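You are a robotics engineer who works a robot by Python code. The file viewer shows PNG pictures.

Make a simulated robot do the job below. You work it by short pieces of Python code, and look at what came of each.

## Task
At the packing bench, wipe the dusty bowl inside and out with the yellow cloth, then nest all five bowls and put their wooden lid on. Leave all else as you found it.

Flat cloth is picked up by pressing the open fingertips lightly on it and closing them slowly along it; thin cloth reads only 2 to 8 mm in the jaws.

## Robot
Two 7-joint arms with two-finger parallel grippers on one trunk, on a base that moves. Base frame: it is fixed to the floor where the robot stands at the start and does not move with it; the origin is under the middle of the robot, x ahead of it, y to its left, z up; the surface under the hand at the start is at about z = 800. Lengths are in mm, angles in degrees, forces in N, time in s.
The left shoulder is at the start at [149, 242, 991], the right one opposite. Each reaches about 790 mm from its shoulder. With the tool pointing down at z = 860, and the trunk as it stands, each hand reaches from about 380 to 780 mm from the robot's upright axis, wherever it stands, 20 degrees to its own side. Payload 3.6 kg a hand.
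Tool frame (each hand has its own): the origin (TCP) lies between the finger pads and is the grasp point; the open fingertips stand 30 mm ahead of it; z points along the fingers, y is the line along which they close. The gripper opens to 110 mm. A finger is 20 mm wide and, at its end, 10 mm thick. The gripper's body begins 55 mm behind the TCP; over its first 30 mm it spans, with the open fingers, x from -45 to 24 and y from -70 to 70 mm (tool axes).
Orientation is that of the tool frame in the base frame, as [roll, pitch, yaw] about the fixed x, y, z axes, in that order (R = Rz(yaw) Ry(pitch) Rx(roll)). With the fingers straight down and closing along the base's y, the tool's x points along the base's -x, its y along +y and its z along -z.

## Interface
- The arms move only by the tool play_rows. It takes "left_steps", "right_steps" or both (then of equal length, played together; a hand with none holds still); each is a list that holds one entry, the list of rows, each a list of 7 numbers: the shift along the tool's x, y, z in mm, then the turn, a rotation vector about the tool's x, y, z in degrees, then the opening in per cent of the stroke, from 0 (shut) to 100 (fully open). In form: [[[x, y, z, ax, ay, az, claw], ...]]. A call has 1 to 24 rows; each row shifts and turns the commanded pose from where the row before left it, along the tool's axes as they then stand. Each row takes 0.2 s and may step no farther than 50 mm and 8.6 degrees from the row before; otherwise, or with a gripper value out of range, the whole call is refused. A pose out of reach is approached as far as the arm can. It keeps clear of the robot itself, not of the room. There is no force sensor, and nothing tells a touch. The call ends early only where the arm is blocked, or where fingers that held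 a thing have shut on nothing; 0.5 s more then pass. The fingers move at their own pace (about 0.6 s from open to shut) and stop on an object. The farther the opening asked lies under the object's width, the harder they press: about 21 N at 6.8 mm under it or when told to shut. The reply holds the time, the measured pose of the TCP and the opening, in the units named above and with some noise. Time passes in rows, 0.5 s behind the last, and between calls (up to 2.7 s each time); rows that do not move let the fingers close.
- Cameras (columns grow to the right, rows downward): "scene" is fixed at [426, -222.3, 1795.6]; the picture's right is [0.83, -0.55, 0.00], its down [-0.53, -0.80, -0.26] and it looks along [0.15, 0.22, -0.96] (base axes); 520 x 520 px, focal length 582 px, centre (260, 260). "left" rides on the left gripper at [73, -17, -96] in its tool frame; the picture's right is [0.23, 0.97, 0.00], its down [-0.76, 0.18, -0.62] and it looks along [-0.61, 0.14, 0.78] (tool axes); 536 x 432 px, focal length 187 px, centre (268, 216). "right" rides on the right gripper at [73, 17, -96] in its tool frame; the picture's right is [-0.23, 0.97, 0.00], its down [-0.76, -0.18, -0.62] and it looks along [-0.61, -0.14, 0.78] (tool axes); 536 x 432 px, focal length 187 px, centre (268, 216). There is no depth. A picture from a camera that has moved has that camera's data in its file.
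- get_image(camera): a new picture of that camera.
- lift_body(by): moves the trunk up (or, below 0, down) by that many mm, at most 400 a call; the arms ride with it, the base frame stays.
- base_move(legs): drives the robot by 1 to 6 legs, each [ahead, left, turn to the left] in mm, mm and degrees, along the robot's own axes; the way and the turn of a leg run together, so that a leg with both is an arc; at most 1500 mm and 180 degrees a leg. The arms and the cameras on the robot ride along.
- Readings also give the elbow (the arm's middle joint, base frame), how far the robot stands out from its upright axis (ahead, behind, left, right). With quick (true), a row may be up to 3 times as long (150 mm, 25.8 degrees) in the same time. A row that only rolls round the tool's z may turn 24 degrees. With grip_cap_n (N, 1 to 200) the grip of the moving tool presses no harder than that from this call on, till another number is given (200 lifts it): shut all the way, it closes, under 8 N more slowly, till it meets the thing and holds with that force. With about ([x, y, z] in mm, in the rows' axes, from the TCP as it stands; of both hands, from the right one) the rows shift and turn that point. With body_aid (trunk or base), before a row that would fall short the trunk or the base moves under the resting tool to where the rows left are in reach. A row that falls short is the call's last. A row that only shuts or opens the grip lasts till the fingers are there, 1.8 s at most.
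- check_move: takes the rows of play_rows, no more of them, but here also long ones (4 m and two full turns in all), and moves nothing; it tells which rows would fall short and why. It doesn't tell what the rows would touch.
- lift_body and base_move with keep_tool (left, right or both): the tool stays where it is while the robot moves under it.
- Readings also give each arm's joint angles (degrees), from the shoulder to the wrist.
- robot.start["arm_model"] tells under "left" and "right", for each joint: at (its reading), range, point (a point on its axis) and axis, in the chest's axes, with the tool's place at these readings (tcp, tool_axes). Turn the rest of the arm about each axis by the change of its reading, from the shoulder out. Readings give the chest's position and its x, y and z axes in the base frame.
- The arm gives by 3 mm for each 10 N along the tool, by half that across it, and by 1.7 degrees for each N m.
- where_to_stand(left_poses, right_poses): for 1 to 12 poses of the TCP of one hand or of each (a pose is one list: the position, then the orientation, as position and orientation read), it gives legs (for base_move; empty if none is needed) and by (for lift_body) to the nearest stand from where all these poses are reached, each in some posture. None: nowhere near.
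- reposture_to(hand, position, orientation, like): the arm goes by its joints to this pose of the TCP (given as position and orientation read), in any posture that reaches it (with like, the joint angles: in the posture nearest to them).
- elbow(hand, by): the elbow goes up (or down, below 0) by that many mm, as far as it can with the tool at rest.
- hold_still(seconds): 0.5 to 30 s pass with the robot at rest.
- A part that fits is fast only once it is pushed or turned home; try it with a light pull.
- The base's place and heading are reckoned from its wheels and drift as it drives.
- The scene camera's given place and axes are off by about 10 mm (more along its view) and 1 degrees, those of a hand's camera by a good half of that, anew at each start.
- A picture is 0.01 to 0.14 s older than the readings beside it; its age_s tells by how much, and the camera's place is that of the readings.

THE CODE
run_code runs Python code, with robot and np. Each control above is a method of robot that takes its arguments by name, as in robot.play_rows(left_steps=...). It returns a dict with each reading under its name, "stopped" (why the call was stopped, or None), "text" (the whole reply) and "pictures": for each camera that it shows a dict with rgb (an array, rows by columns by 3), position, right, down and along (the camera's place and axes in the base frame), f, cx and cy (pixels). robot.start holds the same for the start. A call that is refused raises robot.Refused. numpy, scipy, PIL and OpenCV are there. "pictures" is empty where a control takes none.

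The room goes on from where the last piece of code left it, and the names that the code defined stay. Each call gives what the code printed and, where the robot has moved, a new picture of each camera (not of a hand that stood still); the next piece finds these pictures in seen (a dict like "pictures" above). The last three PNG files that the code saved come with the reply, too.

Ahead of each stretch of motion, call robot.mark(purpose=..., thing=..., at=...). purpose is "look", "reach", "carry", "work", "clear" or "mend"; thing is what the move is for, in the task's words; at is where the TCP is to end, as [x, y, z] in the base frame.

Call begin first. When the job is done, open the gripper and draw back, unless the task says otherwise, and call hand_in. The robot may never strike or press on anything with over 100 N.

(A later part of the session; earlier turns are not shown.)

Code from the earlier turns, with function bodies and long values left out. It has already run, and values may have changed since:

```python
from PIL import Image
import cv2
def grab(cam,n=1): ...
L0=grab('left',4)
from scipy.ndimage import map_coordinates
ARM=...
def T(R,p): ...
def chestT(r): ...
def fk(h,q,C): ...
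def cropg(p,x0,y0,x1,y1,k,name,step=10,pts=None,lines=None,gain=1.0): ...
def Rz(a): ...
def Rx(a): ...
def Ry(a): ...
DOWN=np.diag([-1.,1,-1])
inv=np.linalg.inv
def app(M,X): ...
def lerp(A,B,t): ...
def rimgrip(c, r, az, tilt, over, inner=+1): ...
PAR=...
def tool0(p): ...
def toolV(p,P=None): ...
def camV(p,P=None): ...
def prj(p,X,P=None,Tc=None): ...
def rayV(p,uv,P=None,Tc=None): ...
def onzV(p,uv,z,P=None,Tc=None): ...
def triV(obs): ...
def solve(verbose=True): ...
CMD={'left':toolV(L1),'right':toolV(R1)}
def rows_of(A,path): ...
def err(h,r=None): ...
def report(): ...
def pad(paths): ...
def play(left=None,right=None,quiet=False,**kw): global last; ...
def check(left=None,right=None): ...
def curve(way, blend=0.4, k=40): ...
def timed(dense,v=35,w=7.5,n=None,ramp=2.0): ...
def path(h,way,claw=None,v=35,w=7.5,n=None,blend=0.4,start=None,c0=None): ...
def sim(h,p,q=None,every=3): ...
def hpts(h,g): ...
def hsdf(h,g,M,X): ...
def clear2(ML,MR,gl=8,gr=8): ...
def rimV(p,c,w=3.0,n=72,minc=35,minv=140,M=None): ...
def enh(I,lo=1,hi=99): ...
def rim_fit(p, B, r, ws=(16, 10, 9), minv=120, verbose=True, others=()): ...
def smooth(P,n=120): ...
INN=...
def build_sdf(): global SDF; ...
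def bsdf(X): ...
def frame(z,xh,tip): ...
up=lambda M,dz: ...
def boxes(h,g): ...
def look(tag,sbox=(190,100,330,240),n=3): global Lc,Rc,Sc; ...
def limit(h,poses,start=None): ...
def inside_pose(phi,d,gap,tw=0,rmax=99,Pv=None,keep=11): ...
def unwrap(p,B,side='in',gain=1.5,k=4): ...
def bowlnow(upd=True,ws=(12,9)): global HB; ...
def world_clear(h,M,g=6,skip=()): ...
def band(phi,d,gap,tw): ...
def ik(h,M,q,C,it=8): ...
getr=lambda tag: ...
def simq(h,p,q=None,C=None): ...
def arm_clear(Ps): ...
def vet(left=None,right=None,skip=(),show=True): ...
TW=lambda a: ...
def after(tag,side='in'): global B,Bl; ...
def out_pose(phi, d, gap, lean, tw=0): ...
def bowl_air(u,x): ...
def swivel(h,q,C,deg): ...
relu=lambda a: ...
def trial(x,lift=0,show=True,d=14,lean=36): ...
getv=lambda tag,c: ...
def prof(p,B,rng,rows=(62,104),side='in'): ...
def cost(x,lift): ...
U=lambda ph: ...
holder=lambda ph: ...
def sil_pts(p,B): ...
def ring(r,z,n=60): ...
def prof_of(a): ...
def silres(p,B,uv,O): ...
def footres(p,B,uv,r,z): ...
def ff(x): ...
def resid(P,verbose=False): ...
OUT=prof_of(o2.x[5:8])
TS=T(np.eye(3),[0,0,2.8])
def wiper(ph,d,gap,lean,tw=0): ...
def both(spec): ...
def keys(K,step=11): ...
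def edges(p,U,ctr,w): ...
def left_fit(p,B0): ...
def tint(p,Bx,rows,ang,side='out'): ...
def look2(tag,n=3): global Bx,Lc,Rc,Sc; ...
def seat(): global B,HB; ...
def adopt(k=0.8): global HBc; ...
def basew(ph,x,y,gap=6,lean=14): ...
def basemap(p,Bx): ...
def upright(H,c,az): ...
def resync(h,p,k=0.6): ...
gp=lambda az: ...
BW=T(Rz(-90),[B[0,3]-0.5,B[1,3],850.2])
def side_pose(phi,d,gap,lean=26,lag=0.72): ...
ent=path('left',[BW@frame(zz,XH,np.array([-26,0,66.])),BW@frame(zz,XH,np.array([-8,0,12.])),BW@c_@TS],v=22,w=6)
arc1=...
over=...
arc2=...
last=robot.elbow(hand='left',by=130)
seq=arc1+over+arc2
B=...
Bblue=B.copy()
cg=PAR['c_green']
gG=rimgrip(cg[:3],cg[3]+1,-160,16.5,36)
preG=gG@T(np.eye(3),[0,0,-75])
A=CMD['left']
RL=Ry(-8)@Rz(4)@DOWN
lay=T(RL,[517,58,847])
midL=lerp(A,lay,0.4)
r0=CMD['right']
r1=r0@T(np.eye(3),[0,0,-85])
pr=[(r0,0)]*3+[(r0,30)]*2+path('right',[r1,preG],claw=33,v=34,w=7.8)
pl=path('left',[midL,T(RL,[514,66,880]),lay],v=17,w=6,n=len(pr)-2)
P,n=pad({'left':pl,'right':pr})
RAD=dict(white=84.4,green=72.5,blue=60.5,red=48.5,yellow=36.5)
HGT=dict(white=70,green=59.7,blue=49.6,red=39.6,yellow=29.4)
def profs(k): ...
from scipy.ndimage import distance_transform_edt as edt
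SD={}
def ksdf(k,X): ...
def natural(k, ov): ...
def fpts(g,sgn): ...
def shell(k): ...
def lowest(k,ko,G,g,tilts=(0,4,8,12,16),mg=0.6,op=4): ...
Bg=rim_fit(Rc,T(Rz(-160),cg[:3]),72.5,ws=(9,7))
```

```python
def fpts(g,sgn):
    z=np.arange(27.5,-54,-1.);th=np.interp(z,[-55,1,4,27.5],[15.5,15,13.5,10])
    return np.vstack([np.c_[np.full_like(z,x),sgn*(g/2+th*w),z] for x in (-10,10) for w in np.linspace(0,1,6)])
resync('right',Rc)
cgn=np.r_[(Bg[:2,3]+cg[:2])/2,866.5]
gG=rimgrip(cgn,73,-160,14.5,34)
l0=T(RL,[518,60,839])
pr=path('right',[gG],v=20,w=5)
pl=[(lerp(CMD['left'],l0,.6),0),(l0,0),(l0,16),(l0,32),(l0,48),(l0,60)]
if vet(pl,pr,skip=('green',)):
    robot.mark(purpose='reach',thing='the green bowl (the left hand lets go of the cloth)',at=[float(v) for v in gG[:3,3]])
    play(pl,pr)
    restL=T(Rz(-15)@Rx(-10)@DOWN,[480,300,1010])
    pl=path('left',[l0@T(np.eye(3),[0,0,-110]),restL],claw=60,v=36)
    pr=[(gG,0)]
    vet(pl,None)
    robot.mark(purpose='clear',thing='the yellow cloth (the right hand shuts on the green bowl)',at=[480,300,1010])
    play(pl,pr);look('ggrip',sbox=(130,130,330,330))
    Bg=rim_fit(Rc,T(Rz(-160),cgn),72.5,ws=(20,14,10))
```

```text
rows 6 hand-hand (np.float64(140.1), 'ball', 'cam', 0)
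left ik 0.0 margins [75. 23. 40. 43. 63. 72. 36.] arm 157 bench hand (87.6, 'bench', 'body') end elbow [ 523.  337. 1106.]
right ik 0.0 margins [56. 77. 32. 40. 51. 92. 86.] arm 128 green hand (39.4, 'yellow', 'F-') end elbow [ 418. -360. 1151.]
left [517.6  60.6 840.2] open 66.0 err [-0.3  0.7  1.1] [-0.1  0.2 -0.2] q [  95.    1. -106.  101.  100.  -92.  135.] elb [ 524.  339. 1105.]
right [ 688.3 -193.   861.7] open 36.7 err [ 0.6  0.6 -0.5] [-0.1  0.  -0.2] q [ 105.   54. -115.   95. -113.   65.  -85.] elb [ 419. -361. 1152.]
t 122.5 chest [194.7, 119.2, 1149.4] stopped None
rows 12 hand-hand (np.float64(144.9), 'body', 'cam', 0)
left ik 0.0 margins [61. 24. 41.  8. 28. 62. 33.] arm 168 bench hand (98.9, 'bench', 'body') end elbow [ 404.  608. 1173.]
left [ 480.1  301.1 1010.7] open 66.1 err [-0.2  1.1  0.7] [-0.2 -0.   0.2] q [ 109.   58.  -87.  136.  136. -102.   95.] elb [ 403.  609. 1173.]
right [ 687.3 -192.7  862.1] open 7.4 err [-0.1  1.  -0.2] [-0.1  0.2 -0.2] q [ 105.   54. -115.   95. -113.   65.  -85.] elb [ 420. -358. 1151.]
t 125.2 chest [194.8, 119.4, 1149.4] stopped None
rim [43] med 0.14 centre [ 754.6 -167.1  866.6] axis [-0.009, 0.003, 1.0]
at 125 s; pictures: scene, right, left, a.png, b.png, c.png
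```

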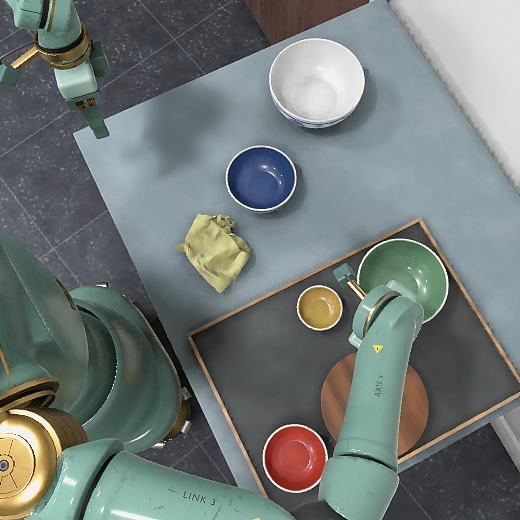

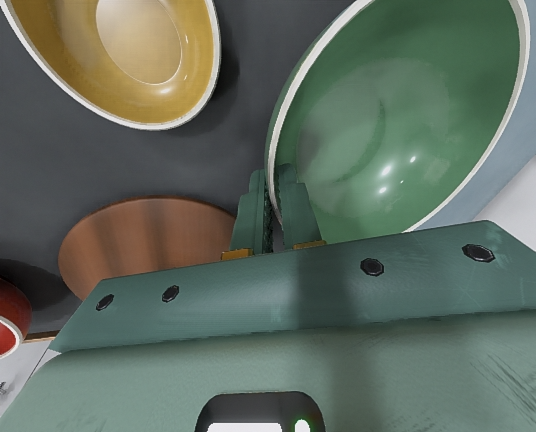

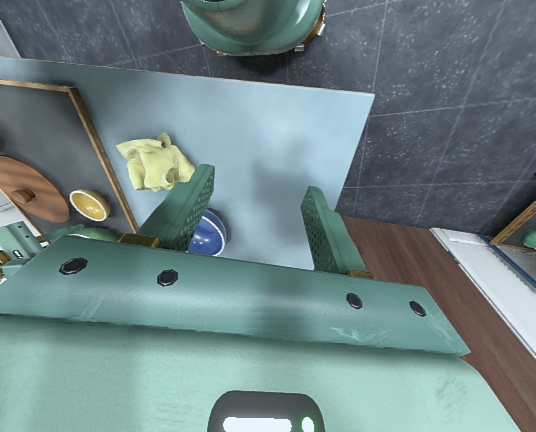

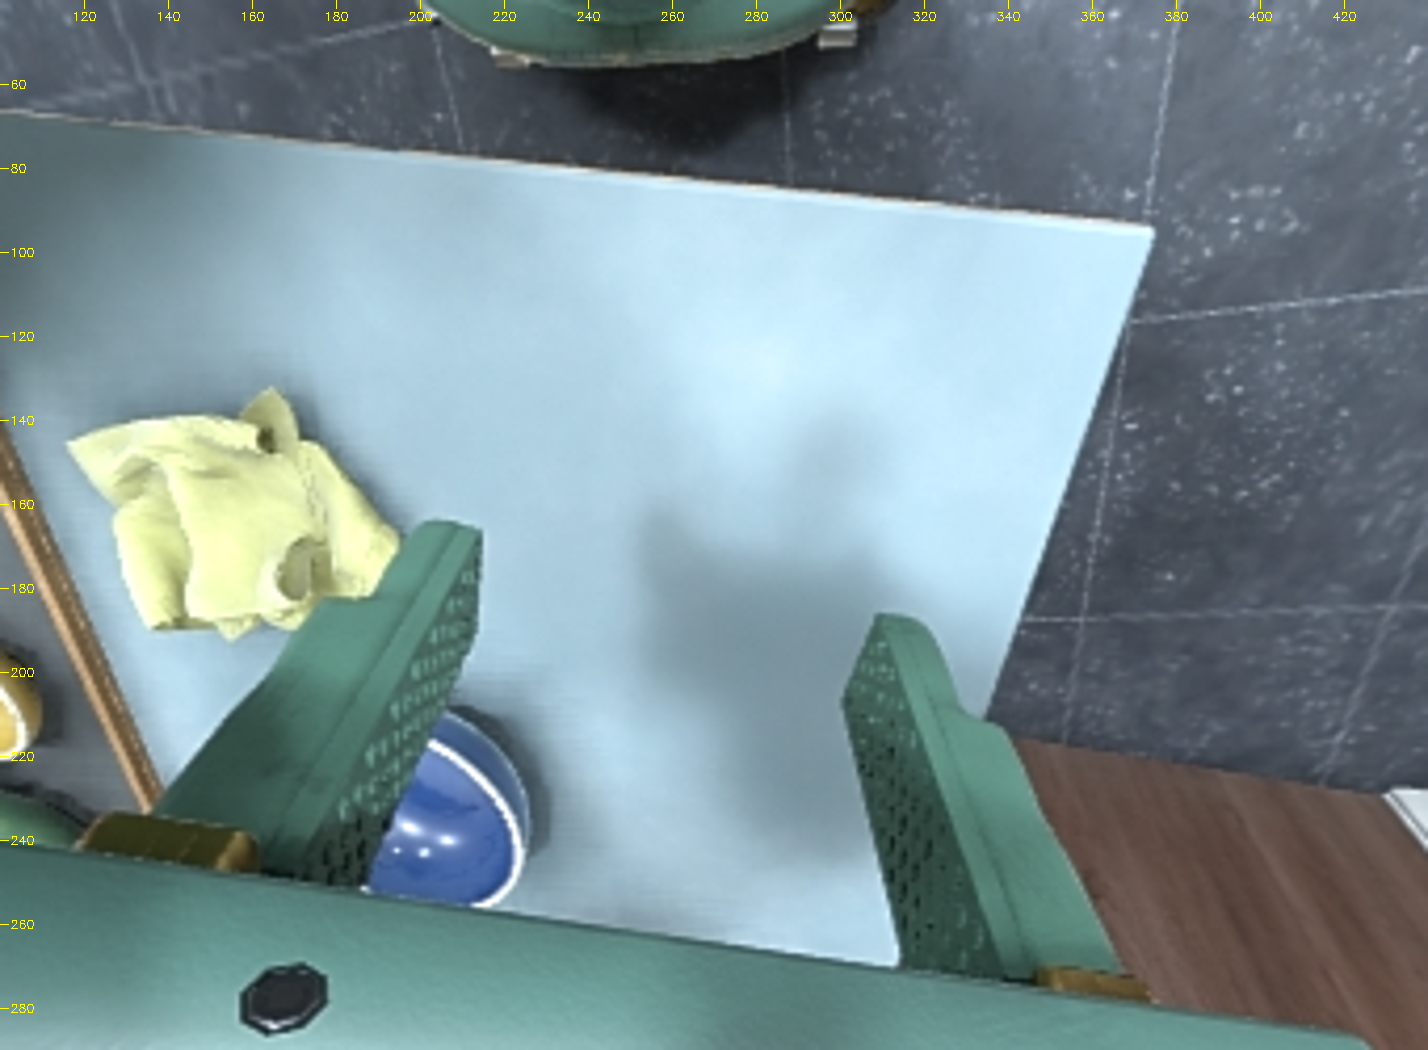

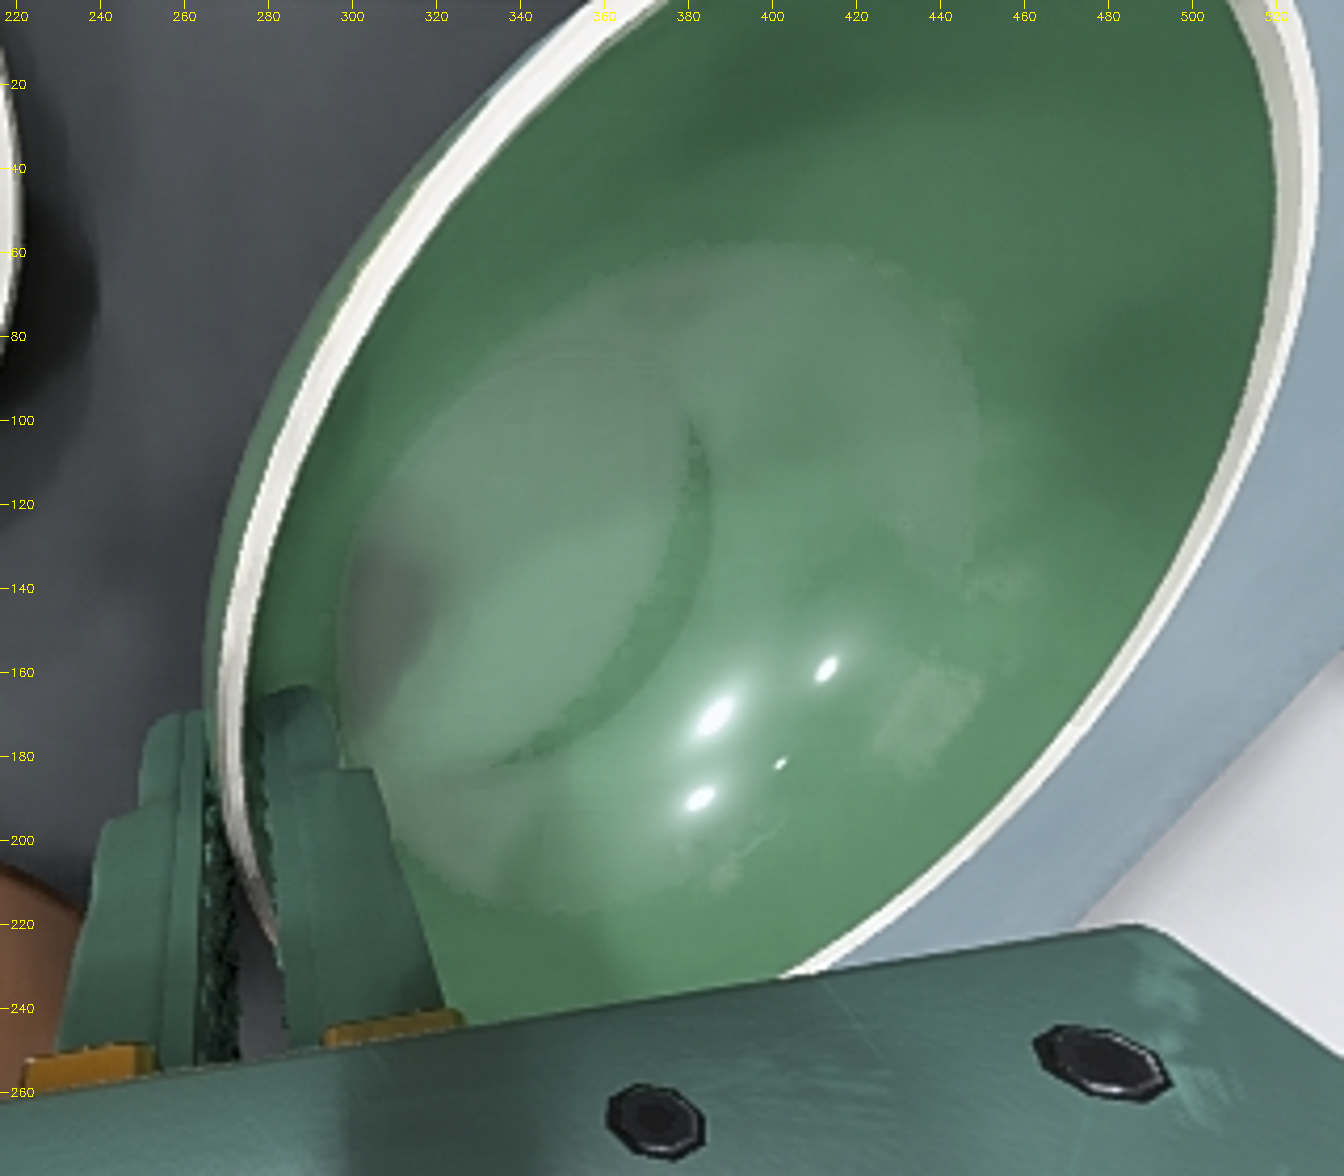

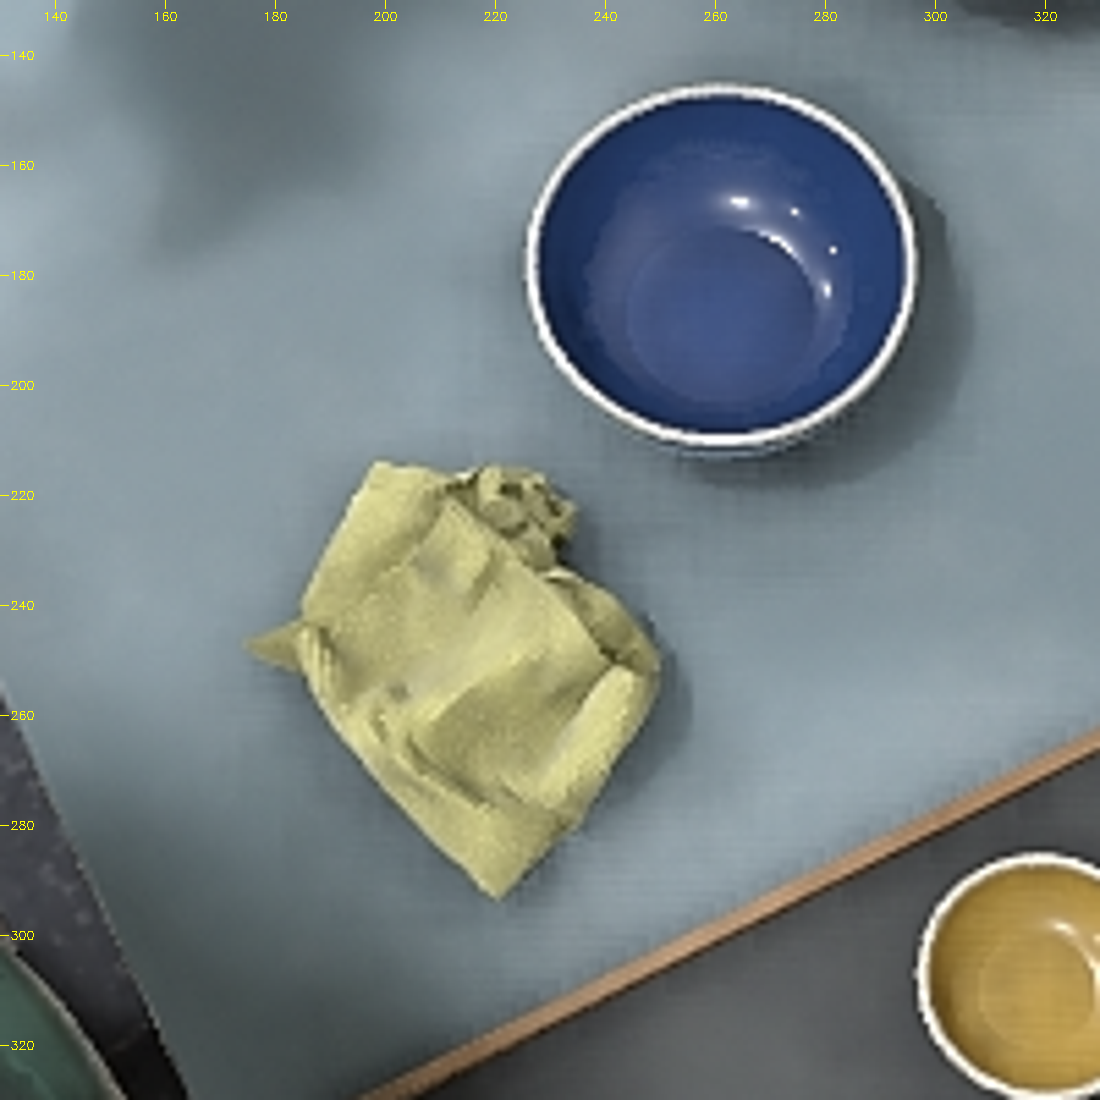

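```python
S=grab('scene',3);Image.fromarray(S['rgb']).resize((1300,1300),Image.BICUBIC).save('a.png')
R=grab('right',3);Image.fromarray(R['rgb']).resize((1340,1080),Image.BICUBIC).save('b.png')
L=grab('left',3);Image.fromarray(L['rgb']).resize((1340,1080),Image.BICUBIC).save('c.png')
print(last['text'])
print(PAR.keys())
```

```text
t: 125.2
left_position: [480.1, 301.1, 1010.7]
left_orientation: [-169.8, 0.1, 165.2]
left_opening: 66.1
left_joint angles: [108.6, 57.6, -87.1, 135.8, 136.2, -101.9, 95.3]
left_elbow: [402.7, 609.1, 1172.8]
right_position: [687.3, -192.7, 862.1]
right_orientation: [165.7, 0.0, 109.8]
right_opening: 7.4
right_joint angles: [105.1, 54.2, -114.6, 94.8, -112.6, 65.2, -84.8]
right_elbow: [420.2, -357.5, 1151.1]
left joints allow a turn about the tool's z of: [310.0, -110.0]
right joints allow a turn about the tool's z of: [270.0, -90.0]
trunk travel left (down, up): [-263.0, 500.0]
robot x, y, heading: [132.2, 118.1, -0.0]
stands out: [606.0, 313.0, 552.0, 553.0]
chest position: [194.8, 119.4, 1149.4]
chest axes: [[0.983, 0.0017, -0.1834], [-0.0017, 1.0, 0.0], [0.1834, 0.0003, 0.983]]
dict_keys(['left', 'right', 'grip', 'scene', 'stand0', 'fs', 'k1', 'zt', 'p_cA', 'p_cB', 'p_cC', 'p_cD', 'p_cE', 'p_cF', 'p_trO', 'p_trI', 'p_tabL', 'p_tabR', 'c_white', 'c_blue', 'c_green', 'c_yellow', 'c_red', 'v_base_left', 'v_base_right', 'v_start_left', 'v_start_right', 'v_pre_left', 'v_pre_right', 'v_down_left', 'v_down_right', 'v_carry2_left', 'v_in5_left', 'v_lift_left', 'v_lift_right', 'v_out0_left', 'v_in4_left'])
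at 125 s; pictures: a.png, b.png, c.png
```

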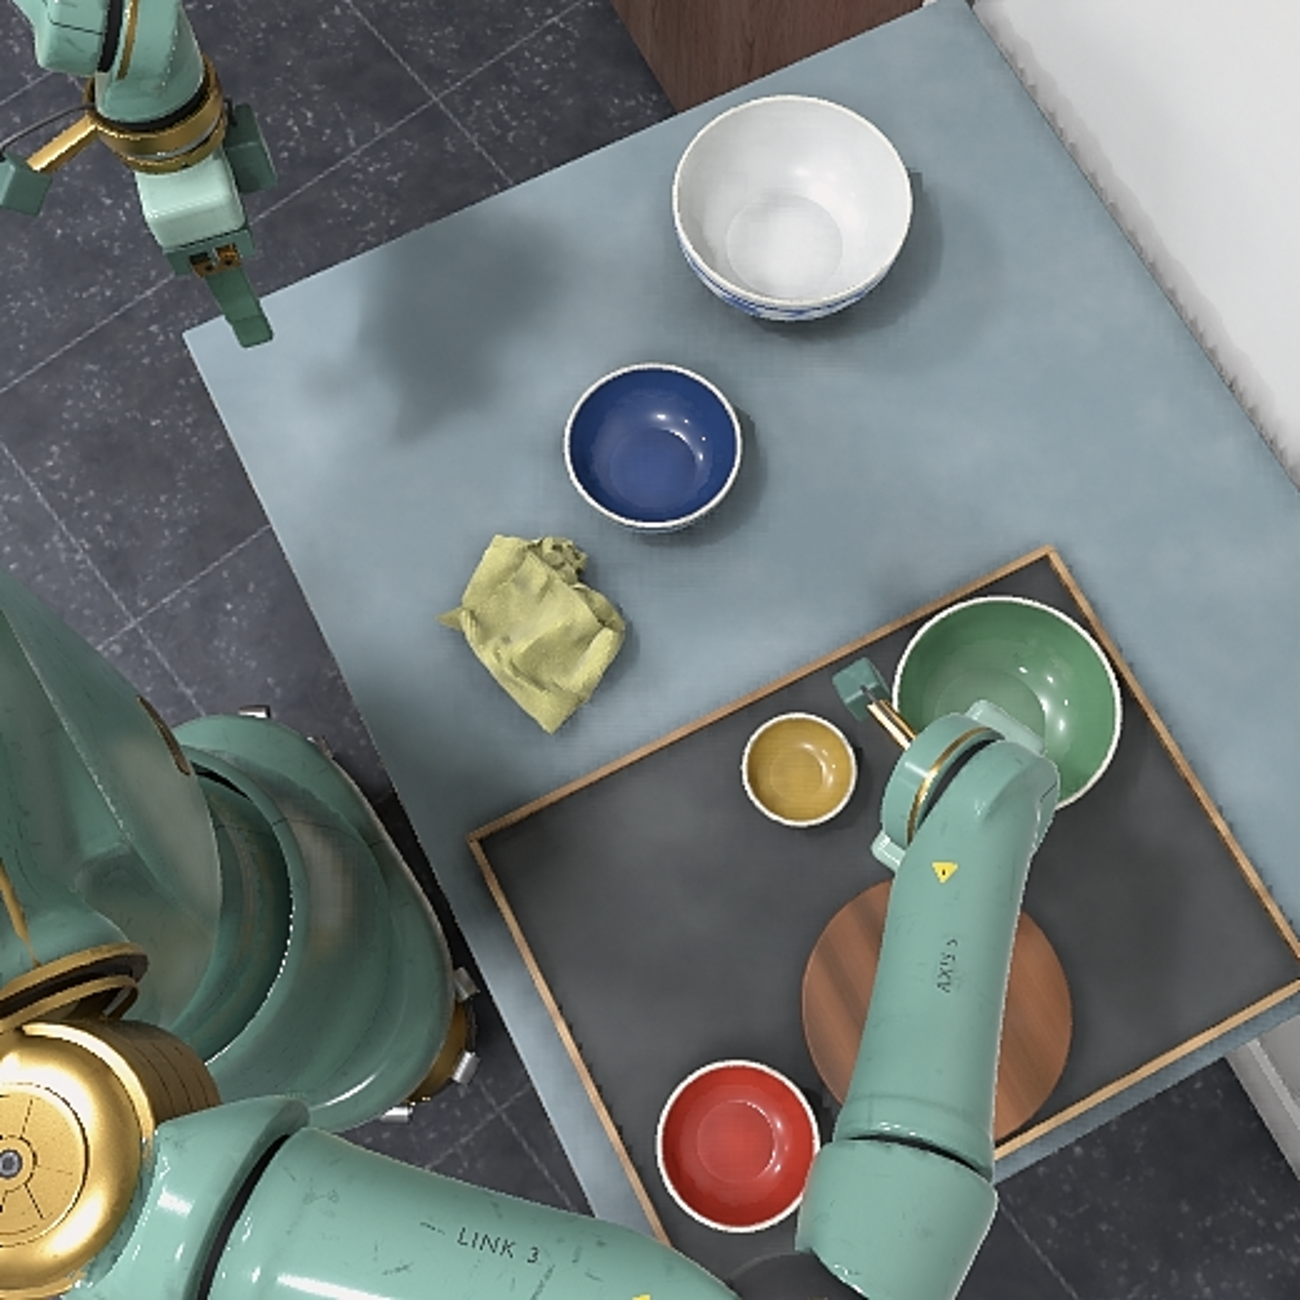

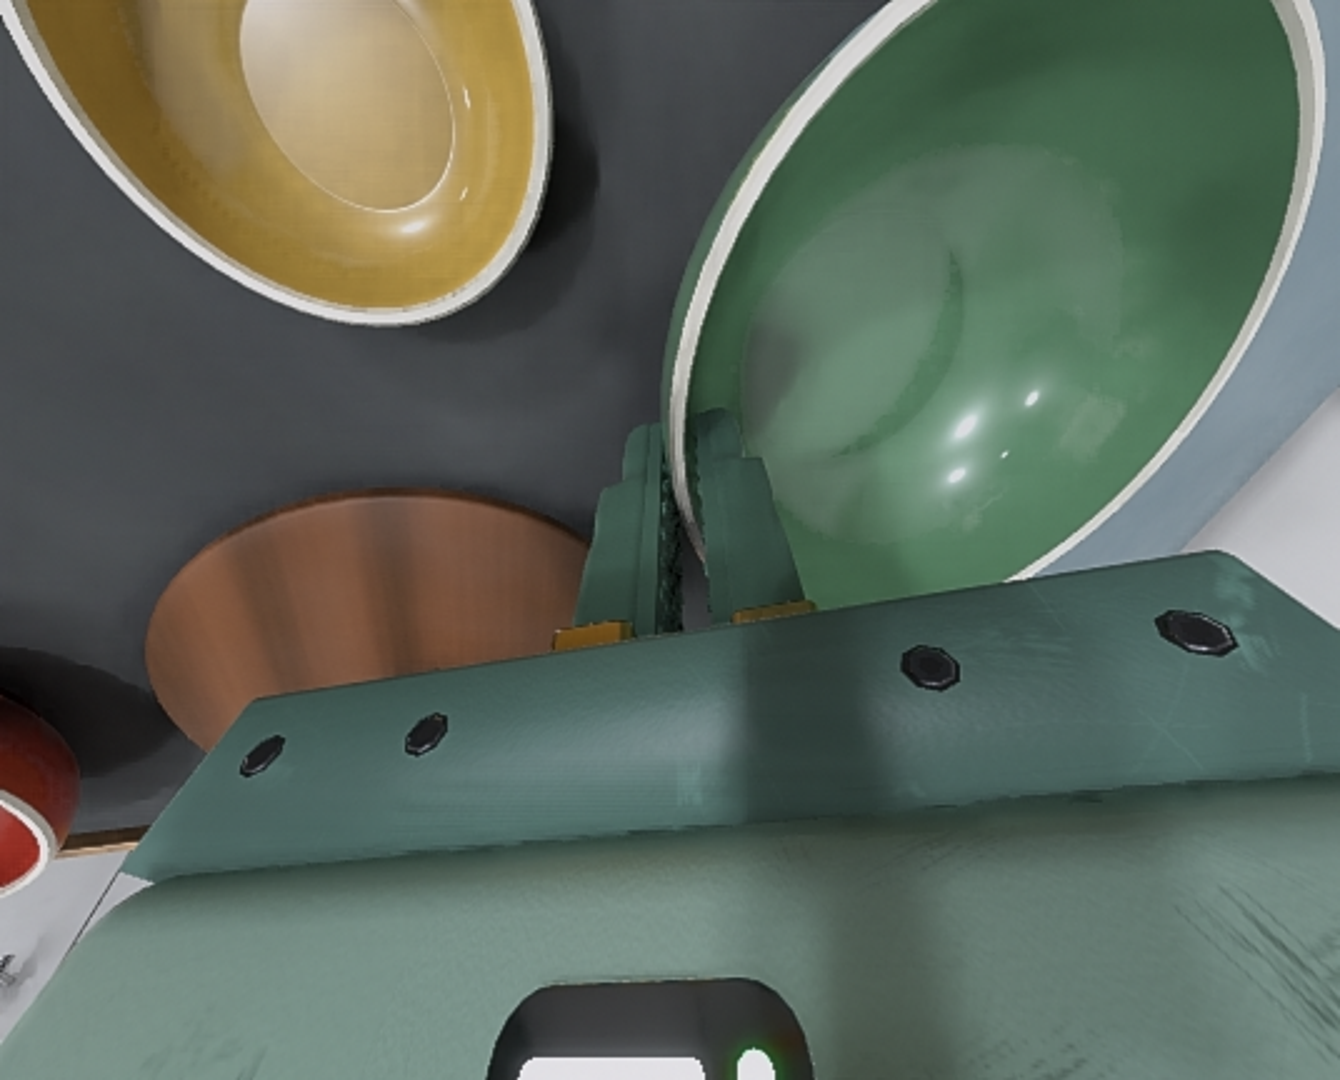

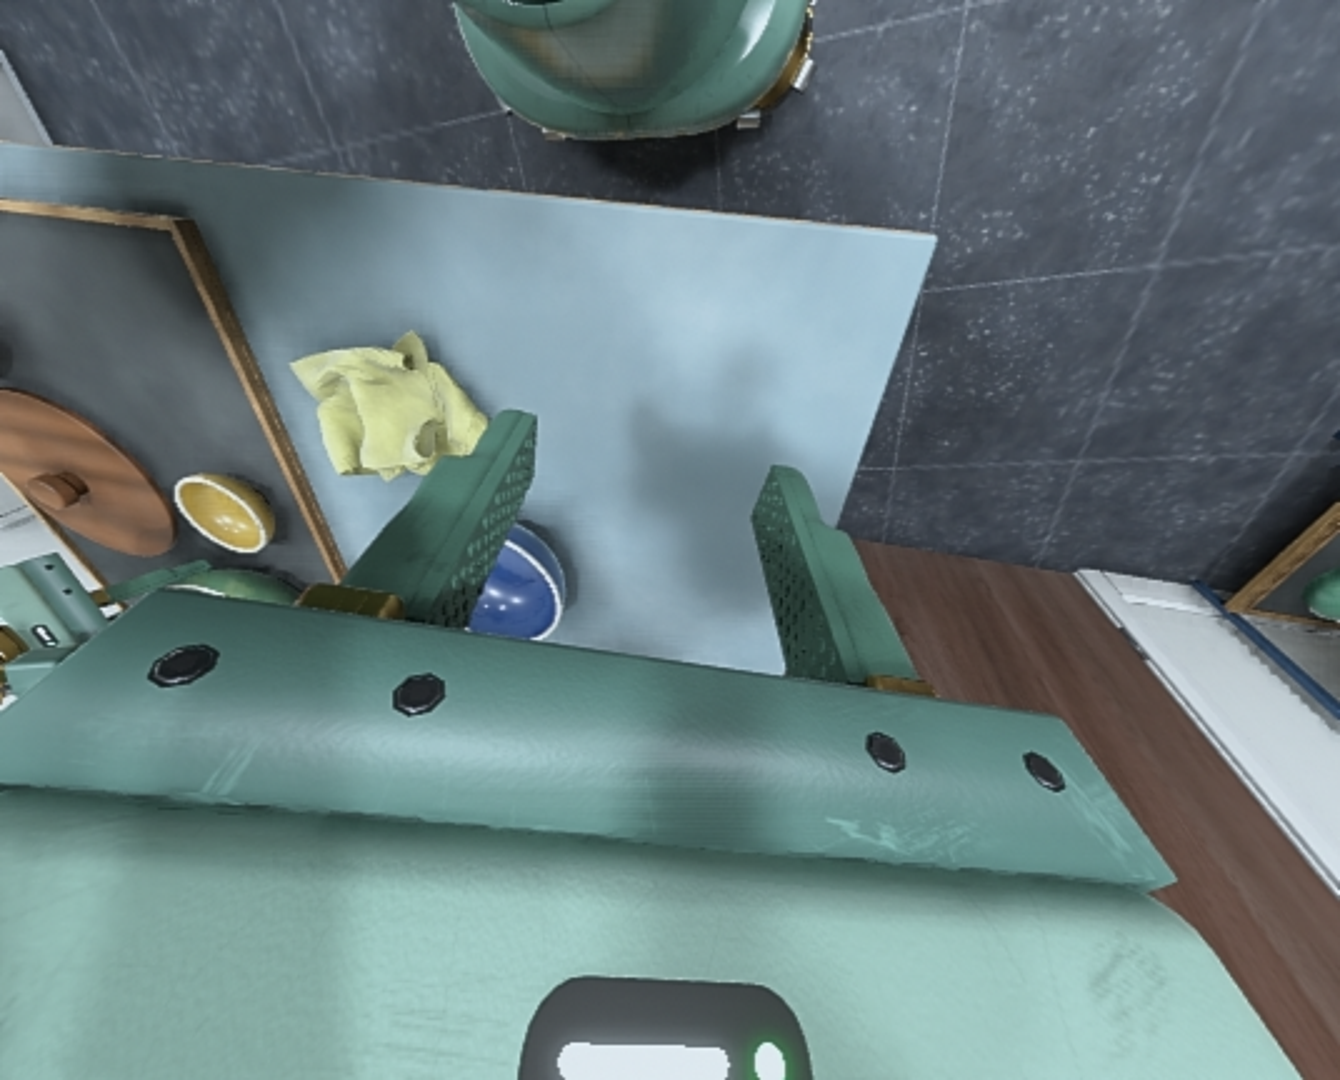

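```python
Hg=inv(toolV(Rc))@Bg
print(np.round(Hg,2))
cW=np.array([851.8,218.5,869.8])
def nestpose(c,az,t,dx,z,H):
    # H: bowl frame in tool (x toward the grip)
    return T(Rz(az),c)@T(Ry(-t),[dx,0,z])@inv(H)
def togrip(H):
    g=app(inv(H),[0,0,8]);return H@T(Rz(np.degrees(np.arctan2(g[1],g[0]))),[0,0,0])
Hg=togrip(Hg)
pG=nestpose(cW,-157,12,-8,3.2,Hg)
print(np.round(pG,2))
for sh in ([0,0],[40,100],[55,100],[70,100],[50,140],[30,180]):
    C=chestT(last).copy();C[:2,3]+=sh
    shp=fk('right',last['right_joint angles'],C)[1][1]
    poses={'green':pG,'greenup':up(pG,90),
       'yellow':T(Rz(-157),cW+[0,0,-13.5])@T(Ry(-12),[-7,0,0])@rimgrip([0,0,0],36.2,0,14,16),
       'red':rimgrip([454.8,-296.3,847.4],48.4,-200,13,21),
       'lidset':T(Rz(-157),cW+[0,0,30])@rimgrip([0,0,0],0,0,20,15)}
    print(sh,shp.round(),{k:round(np.linalg.norm(app(M,[0,0,-190])-shp)) for k,M in poses.items()})
print({k:np.round(PAR[k],1) for k in PAR if k.startswith('p_')})
print(ARM['right']['lo'],ARM['right']['hi'])
```

```text
[[-0.  -1.   0.   2.2]
 [-1.   0.   0.2 70. ]
 [-0.2 -0.  -1.  13.8]
 [ 0.   0.   0.   1. ]]
[[ -0.4   0.9   0.  794.3]
 [  0.9   0.4   0.  194.1]
 [ -0.    0.   -1.  884.5]
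 [  0.    0.    0.    1. ]]
[0, 0] [ 214. -122. 1146.] {'green': 659, 'greenup': 655, 'yellow': 692, 'red': 234, 'lidset': 655}
[40, 100] [ 254.  -22. 1146.] {'green': 580, 'greenup': 576, 'yellow': 614, 'red': 287, 'lidset': 577}
[55, 100] [ 269.  -22. 1146.] {'green': 566, 'greenup': 562, 'yellow': 600, 'red': 281, 'lidset': 563}
[70, 100] [ 284.  -22. 1146.] {'green': 553, 'greenup': 548, 'yellow': 586, 'red': 277, 'lidset': 549}
[50, 140] [ 264.   18. 1146.] {'green': 557, 'greenup': 553, 'yellow': 591, 'red': 318, 'lidset': 554}
[30, 180] [ 244.   58. 1146.] {'green': 565, 'greenup': 561, 'yellow': 598, 'red': 360, 'lidset': 562}
{'p_cA': array([473.9, 142.9, 807.2]), 'p_cB': array([567.4, 147.9, 811.9]), 'p_cC': array([553.3, 154.5, 802.8]), 'p_cD': array([488.2, -12.5, 811.6]), 'p_cE': array([585.4,   0.1, 816.2]), 'p_cF': array([479.6,  95.4, 817.2]), 'p_trO': array([414.2, -35.4, 813.9]), 'p_trI': array([419. , -42.5, 813.5]), 'p_tabL': array([433.4, 408.7, 799.7]), 'p_tabR': array([ 344.9, -383.9,  799.7])}
[ -66.  -23. -147.    2. -164. -164. -172.] [170. 147. 147. 144. 164. 164. 172.]
at 125 s; pictures: none, as the robot has not moved
```

```python
GR={'blue':(60.8,13.5,27),'red':(48.4,13,21),'yellow':(36.2,14,16)}
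PL={'blue':[668,121,849.5],'red':[454.8,-296.3,847.4],'yellow':[622.9,-123.8,836.8]}
NZ={'blue':865.4+2.1,'red':860.8+1.3,'yellow':856.4}
def chain(sh,AZ,azn=-157,show=True):
    C0=chestT(last).copy();C=C0.copy();C[:2,3]+=sh
    hov=up(pG,84);pre=hov.copy();pre[:2,3]-=sh
    p=path('right',[up(CMD['right'],110),pre]);S=simq('right',p,C=C0);q=S[-1][0];cur=hov
    def rep(n,S):
        Q=np.array([a[0] for a in S]);mg=np.minimum(Q-ARM['right']['lo'],ARM['right']['hi']-Q).min(0)
        print(n,len(S),'ik',round(max(a[1] for a in S),1),'mg',mg.round(),'elb min z',round(min(a[2][3][2] for a in S)),'end q',S[-1][0].round(),'elb',S[-1][2][3].round())
    rep('lift',S)
    def seg(n,way):
        nonlocal q,cur
        p=path('right',way,start=cur);S=simq('right',p,q,C);q=S[-1][0];cur=way[-1];rep(n,S)
    seg('green',[pG])
    for k in ('blue','red','yellow'):
        r,t,o=GR[k];G=rimgrip(PL[k],r,AZ[k],t,o)
        seg('to '+k,[up(cur,60),up(G,80),G])
        N=T(Rz(azn),[cW[0],cW[1],NZ[k]])@T(Ry(-12),[-8,0,0])@rimgrip([0,0,0],r,0,t,o)
        seg('nest '+k,[up(cur,110),up(N,80),N])
    G=T(Rz(AZ['lid']),[609,-302,845])@rimgrip([0,0,0],0,0,15,21)
    seg('to lid',[up(cur,60),up(G,80),G])
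    N=T(Rz(azn),[cW[0],cW[1],900])@rimgrip([0,0,0],0,0,15,21)
    seg('lid',[up(cur,110),up(N,50),N])
chain([70,100],{'blue':-150,'red':-200,'yellow':-180,'lid':-200})
```

```text
lift 13 ik 0.0 mg [53. 27. 32. 46. 52. 70. 83.] elb min z 1155 end q [ 112.    4. -109.   60. -100.   94.  -87.] elb [ 523. -118. 1198.]
green 5 ik 0.0 mg [59. 26. 37. 56. 61. 71. 86.] elb min z 1148 end q [ 103.    3. -110.   58. -103.   86.  -83.] elb [ 597.  -13. 1148.]
to blue 11 ik 0.0 mg [56. 27. 29. 16. 28. 75. 88.] elb min z 1153 end q [ 105.   38. -118.  126. -136.   72.  -45.] elb [ 545. -195. 1153.]
nest blue 13 ik 0.0 mg [52. 23. 29. 14. 30. 73. 82.] elb min z 1144 end q [ 102.    0. -112.   52. -101.   87.  -89.] elb [ 596.    3. 1144.]
to red 23 ik 14.5 mg [12.  1.  4.  1.  1. 25. 50.] elb min z 979 end q [ 132.  146. -122.  137. -154.  106. -108.] elb [  84. -218. 1005.]
nest red 24 ik 30.5 mg [ 1.  2.  1.  1.  1. 17. 53.] elb min z 997 end q [ 104.   -5. -121.   44.  -88.   84.  -94.] elb [ 593.   30. 1150.]
to yellow 17 ik 0.0 mg [28. 18.  1.  8. 25. 77. 78.] elb min z 1158 end q [ 128.   77. -146.  133. -139.   68.  -46.] elb [ 371. -323. 1164.]
nest yellow 18 ik 0.0 mg [28. 16.  1.  7. 27. 76. 75.] elb min z 1138 end q [ 102.   -7. -120.   37.  -90.   85.  -97.] elb [ 591.   43. 1138.]
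to lid 21 ik 0.0 mg [22. 16.  1. 28. 30. 72. 75.] elb min z 1103 end q [ 139.   96. -146.  109. -130.   74.  -71.] elb [ 287. -334. 1116.]
lid 22 ik 0.0 mg [27. 22.  3. 27. 31. 69. 89.] elb min z 1111 end q [ 105.   -1. -114.   51.  -98.   72.  -82.] elb [ 596.    9. 1159.]
at 125 s; pictures: none, as the robot has not moved
```

```python
def redtest(sh,az,azn=-157,k='red'):
    C=chestT(last).copy();C[:2,3]+=sh
    r,t,o=GR['blue'];N=T(Rz(azn),[cW[0],cW[1],NZ['blue']])@T(Ry(-12),[-8,0,0])@rimgrip([0,0,0],r,0,t,o)
    q=ik('right',N,[102,0,-112,52,-101,87,-89],C,40)[0]
    r,t,o=GR[k];G=rimgrip(PL[k],r,az,t,o)
    A=up(N,60);B=up(G,80);mid=lerp(A,B,0.6);mid[:2,3]+=[45,-45]
    p=path('right',[A,mid,B,G],start=N);S=simq('right',p,q,C)
    Q=np.array([a[0] for a in S]);mg=np.minimum(Q-ARM['right']['lo'],ARM['right']['hi']-Q).min(0)
    print(sh,az,len(S),'ik',round(max(a[1] for a in S),1),'mg',mg.round(),'end q',S[-1][0].round(),'elb',S[-1][2][3].round())
for sh in ([70,100],[50,130]):
    for az in (-130,-145,-160,-175,-250,-270,-290,-310): redtest(sh,az)
```

```text
[70, 100] -130 24 ik 8.1 mg [38. 22. 22. 20. 38. 55.  1.] end q [  69.  120.  -96.  114.  -89.   55. -171.] elb [ 170. -306. 1213.]
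[70, 100] -145 24 ik 0.0 mg [38. 12. 22. 16. 35. 56.  4.] end q [ 124.  135. -117.  119. -129.   97. -168.] elb [ 103. -261. 1053.]
[70, 100] -160 24 ik 0.0 mg [38.  8. 22. 11. 31. 56. 21.] end q [ 124.  139. -117.  124. -133.   96. -150.] elb [  89. -247. 1046.]
[70, 100] -175 24 ik 0.0 mg [38.  5. 22.  7. 26. 56. 39.] end q [ 124.  142. -118.  129. -138.   95. -132.] elb [  81. -236. 1041.]
[70, 100] -250 22 ik 9.3 mg [29. 20. 15.  1.  1. 31. 82.] end q [ 126.  126. -132.  141. -163.  109.  -34.] elb [ 145. -288. 1057.]
[70, 100] -270 22 ik 0.0 mg [36. 24. 11.  2.  2. 37. 82.] end q [ 130.  117. -136.  138. -162.  114.  -11.] elb [ 186. -309. 1065.]
[70, 100] -290 23 ik 0.0 mg [36. 24.  8.  8.  7. 35. 82.] end q [ 133.  110. -139.  133. -157.  115.   11.] elb [ 224. -323. 1081.]
[70, 100] -310 25 ik 0.0 mg [37. 24.  7. 15. 14. 35. 82.] end q [ 133.  103. -140.  126. -148.  113.   31.] elb [ 251. -330. 1098.]
[50, 130] -130 24 ik 16.0 mg [39. 25. 23. 28. 39. 55.  1.] end q [  71.  117.  -93.  109.  -91.   60. -171.] elb [ 164. -284. 1201.]
[50, 130] -145 24 ik 0.0 mg [39. 17. 23. 24. 37. 56.  1.] end q [ 126.  130. -118.  111. -127.   96. -170.] elb [ 108. -249. 1057.]
[50, 130] -160 24 ik 0.0 mg [39. 13. 23. 19. 33. 57. 19.] end q [ 126.  134. -118.  116. -131.   95. -153.] elb [  93. -236. 1049.]
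[50, 130] -175 24 ik 0.0 mg [38. 11. 22. 15. 28. 57. 37.] end q [ 126.  136. -118.  122. -136.   95. -134.] elb [  83. -226. 1043.]
[50, 130] -250 22 ik 0.0 mg [36. 23. 16.  6.  4. 43. 76.] end q [ 130.  124. -131.  134. -160.  108.  -38.] elb [ 139. -264. 1053.]
[50, 130] -270 22 ik 0.0 mg [36. 25. 12. 10.  5. 39. 76.] end q [ 132.  115. -135.  131. -159.  112.  -15.] elb [ 178. -283. 1068.]
[50, 130] -290 23 ik 0.0 mg [36. 25.  8. 15. 10. 38. 76.] end q [ 134.  108. -139.  125. -153.  112.    7.] elb [ 214. -296. 1086.]
[50, 130] -310 25 ik 0.0 mg [36. 25.  8. 22. 17. 38. 76.] end q [ 134.  101. -139.  118. -145.  109.   27.] elb [ 243. -302. 1105.]
at 125 s; pictures: none, as the robot has not moved
```

```python
sh=np.array([60,135.])
hov=up(pG,84);pre=hov.copy();pre[:2,3]-=sh
p=path('right',[up(CMD['right'],115),pre],v=30)
X=shell('green')
for M,c in p:
    Y=app(M@Hg,X);print(M[:3,3].round(),'low',Y[:,2].min().round(),'blue',round(np.min(np.hypot(np.maximum(np.hypot(Y[:,0]-668,Y[:,1]-121)-63,0),np.maximum(Y[:,2]-852,0)))),'white',round(np.min(np.hypot(np.maximum(np.hypot(Y[:,0]-cW[0],Y[:,1]-cW[1])-87,0),np.maximum(Y[:,2]-872,0)))))
if vet(right=p,skip=('green',)):
    robot.mark(purpose='carry',thing='green bowl',at=[float(v) for v in pG[:3,3].round()])
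    play(right=p)
    look('glift',sbox=(200,0,460,260))
    B=rim_fit(Rc,toolV(Rc)@Hg,RAD['green'])
    print(np.round(inv(Hg)@inv(toolV(Rc))@B,3))
    cropg(Rc,0,0,536,432,2.4,'a.png',20)
```

```text
[ 688. -194.  872.] low 816.0 blue 165 white 237
[ 688. -194.  892.] low 835.0 blue 168 white 238
[ 688. -194.  920.] low 864.0 blue 174 white 242
[ 688. -189.  949.] low 892.0 blue 180 white 243
[ 693. -167.  966.] low 908.0 blue 169 white 226
[ 698. -140.  972.] low 912.0 blue 150 white 201
[ 703. -111.  974.] low 911.0 blue 131 white 174
[708. -83. 974.] low 908.0 blue 113 white 147
[713. -54. 973.] low 904.0 blue 96 white 120
[719. -26. 972.] low 901.0 blue 82 white 94
[724.   2. 971.] low 897.0 blue 69 white 69
[729.  31. 970.] low 894.0 blue 61 white 47
[733.  50. 969.] low 891.0 blue 58 white 35
[734.  59. 969.] low 890.0 blue 57 white 29
rows 14 hand-hand (np.float64(209.0), 'motor', 'cam', 13)
right ik 0.0 margins [52. 32. 32. 46. 52. 70. 82.] arm 137 green hand (45.7, 'yellow', 'f-') end elbow [ 522. -142. 1199.]
left [ 480.6  300.6 1010.6] open 66.1 err [0.5 0.6 0.7] [-0.   0.2 -0. ] q [ 109.   57.  -87.  136.  136. -102.   95.] elb [ 402.  606. 1174.]
right [734.4  57.5 970.1] open 7.4 err [-0.1 -1.6  1.5] [ 0.2  0.1 -0.1] q [ 112.    9. -110.   62. -100.   94.  -90.] elb [ 522. -144. 1200.]
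t 128.5 chest [195.1, 119.5, 1149.2] stopped None
rim [44] med 0.09 centre [798.7  84.7 958.3] axis [0.199, 0.085, 0.976]
[[ 1.  -0.  -0.   0.2]
 [-0.   1.  -0.  -0.4]
 [ 0.   0.   1.  -0.2]
 [ 0.   0.   0.   1. ]]
at 128 s; pictures: scene, right, b.png, c.png, a.png
```

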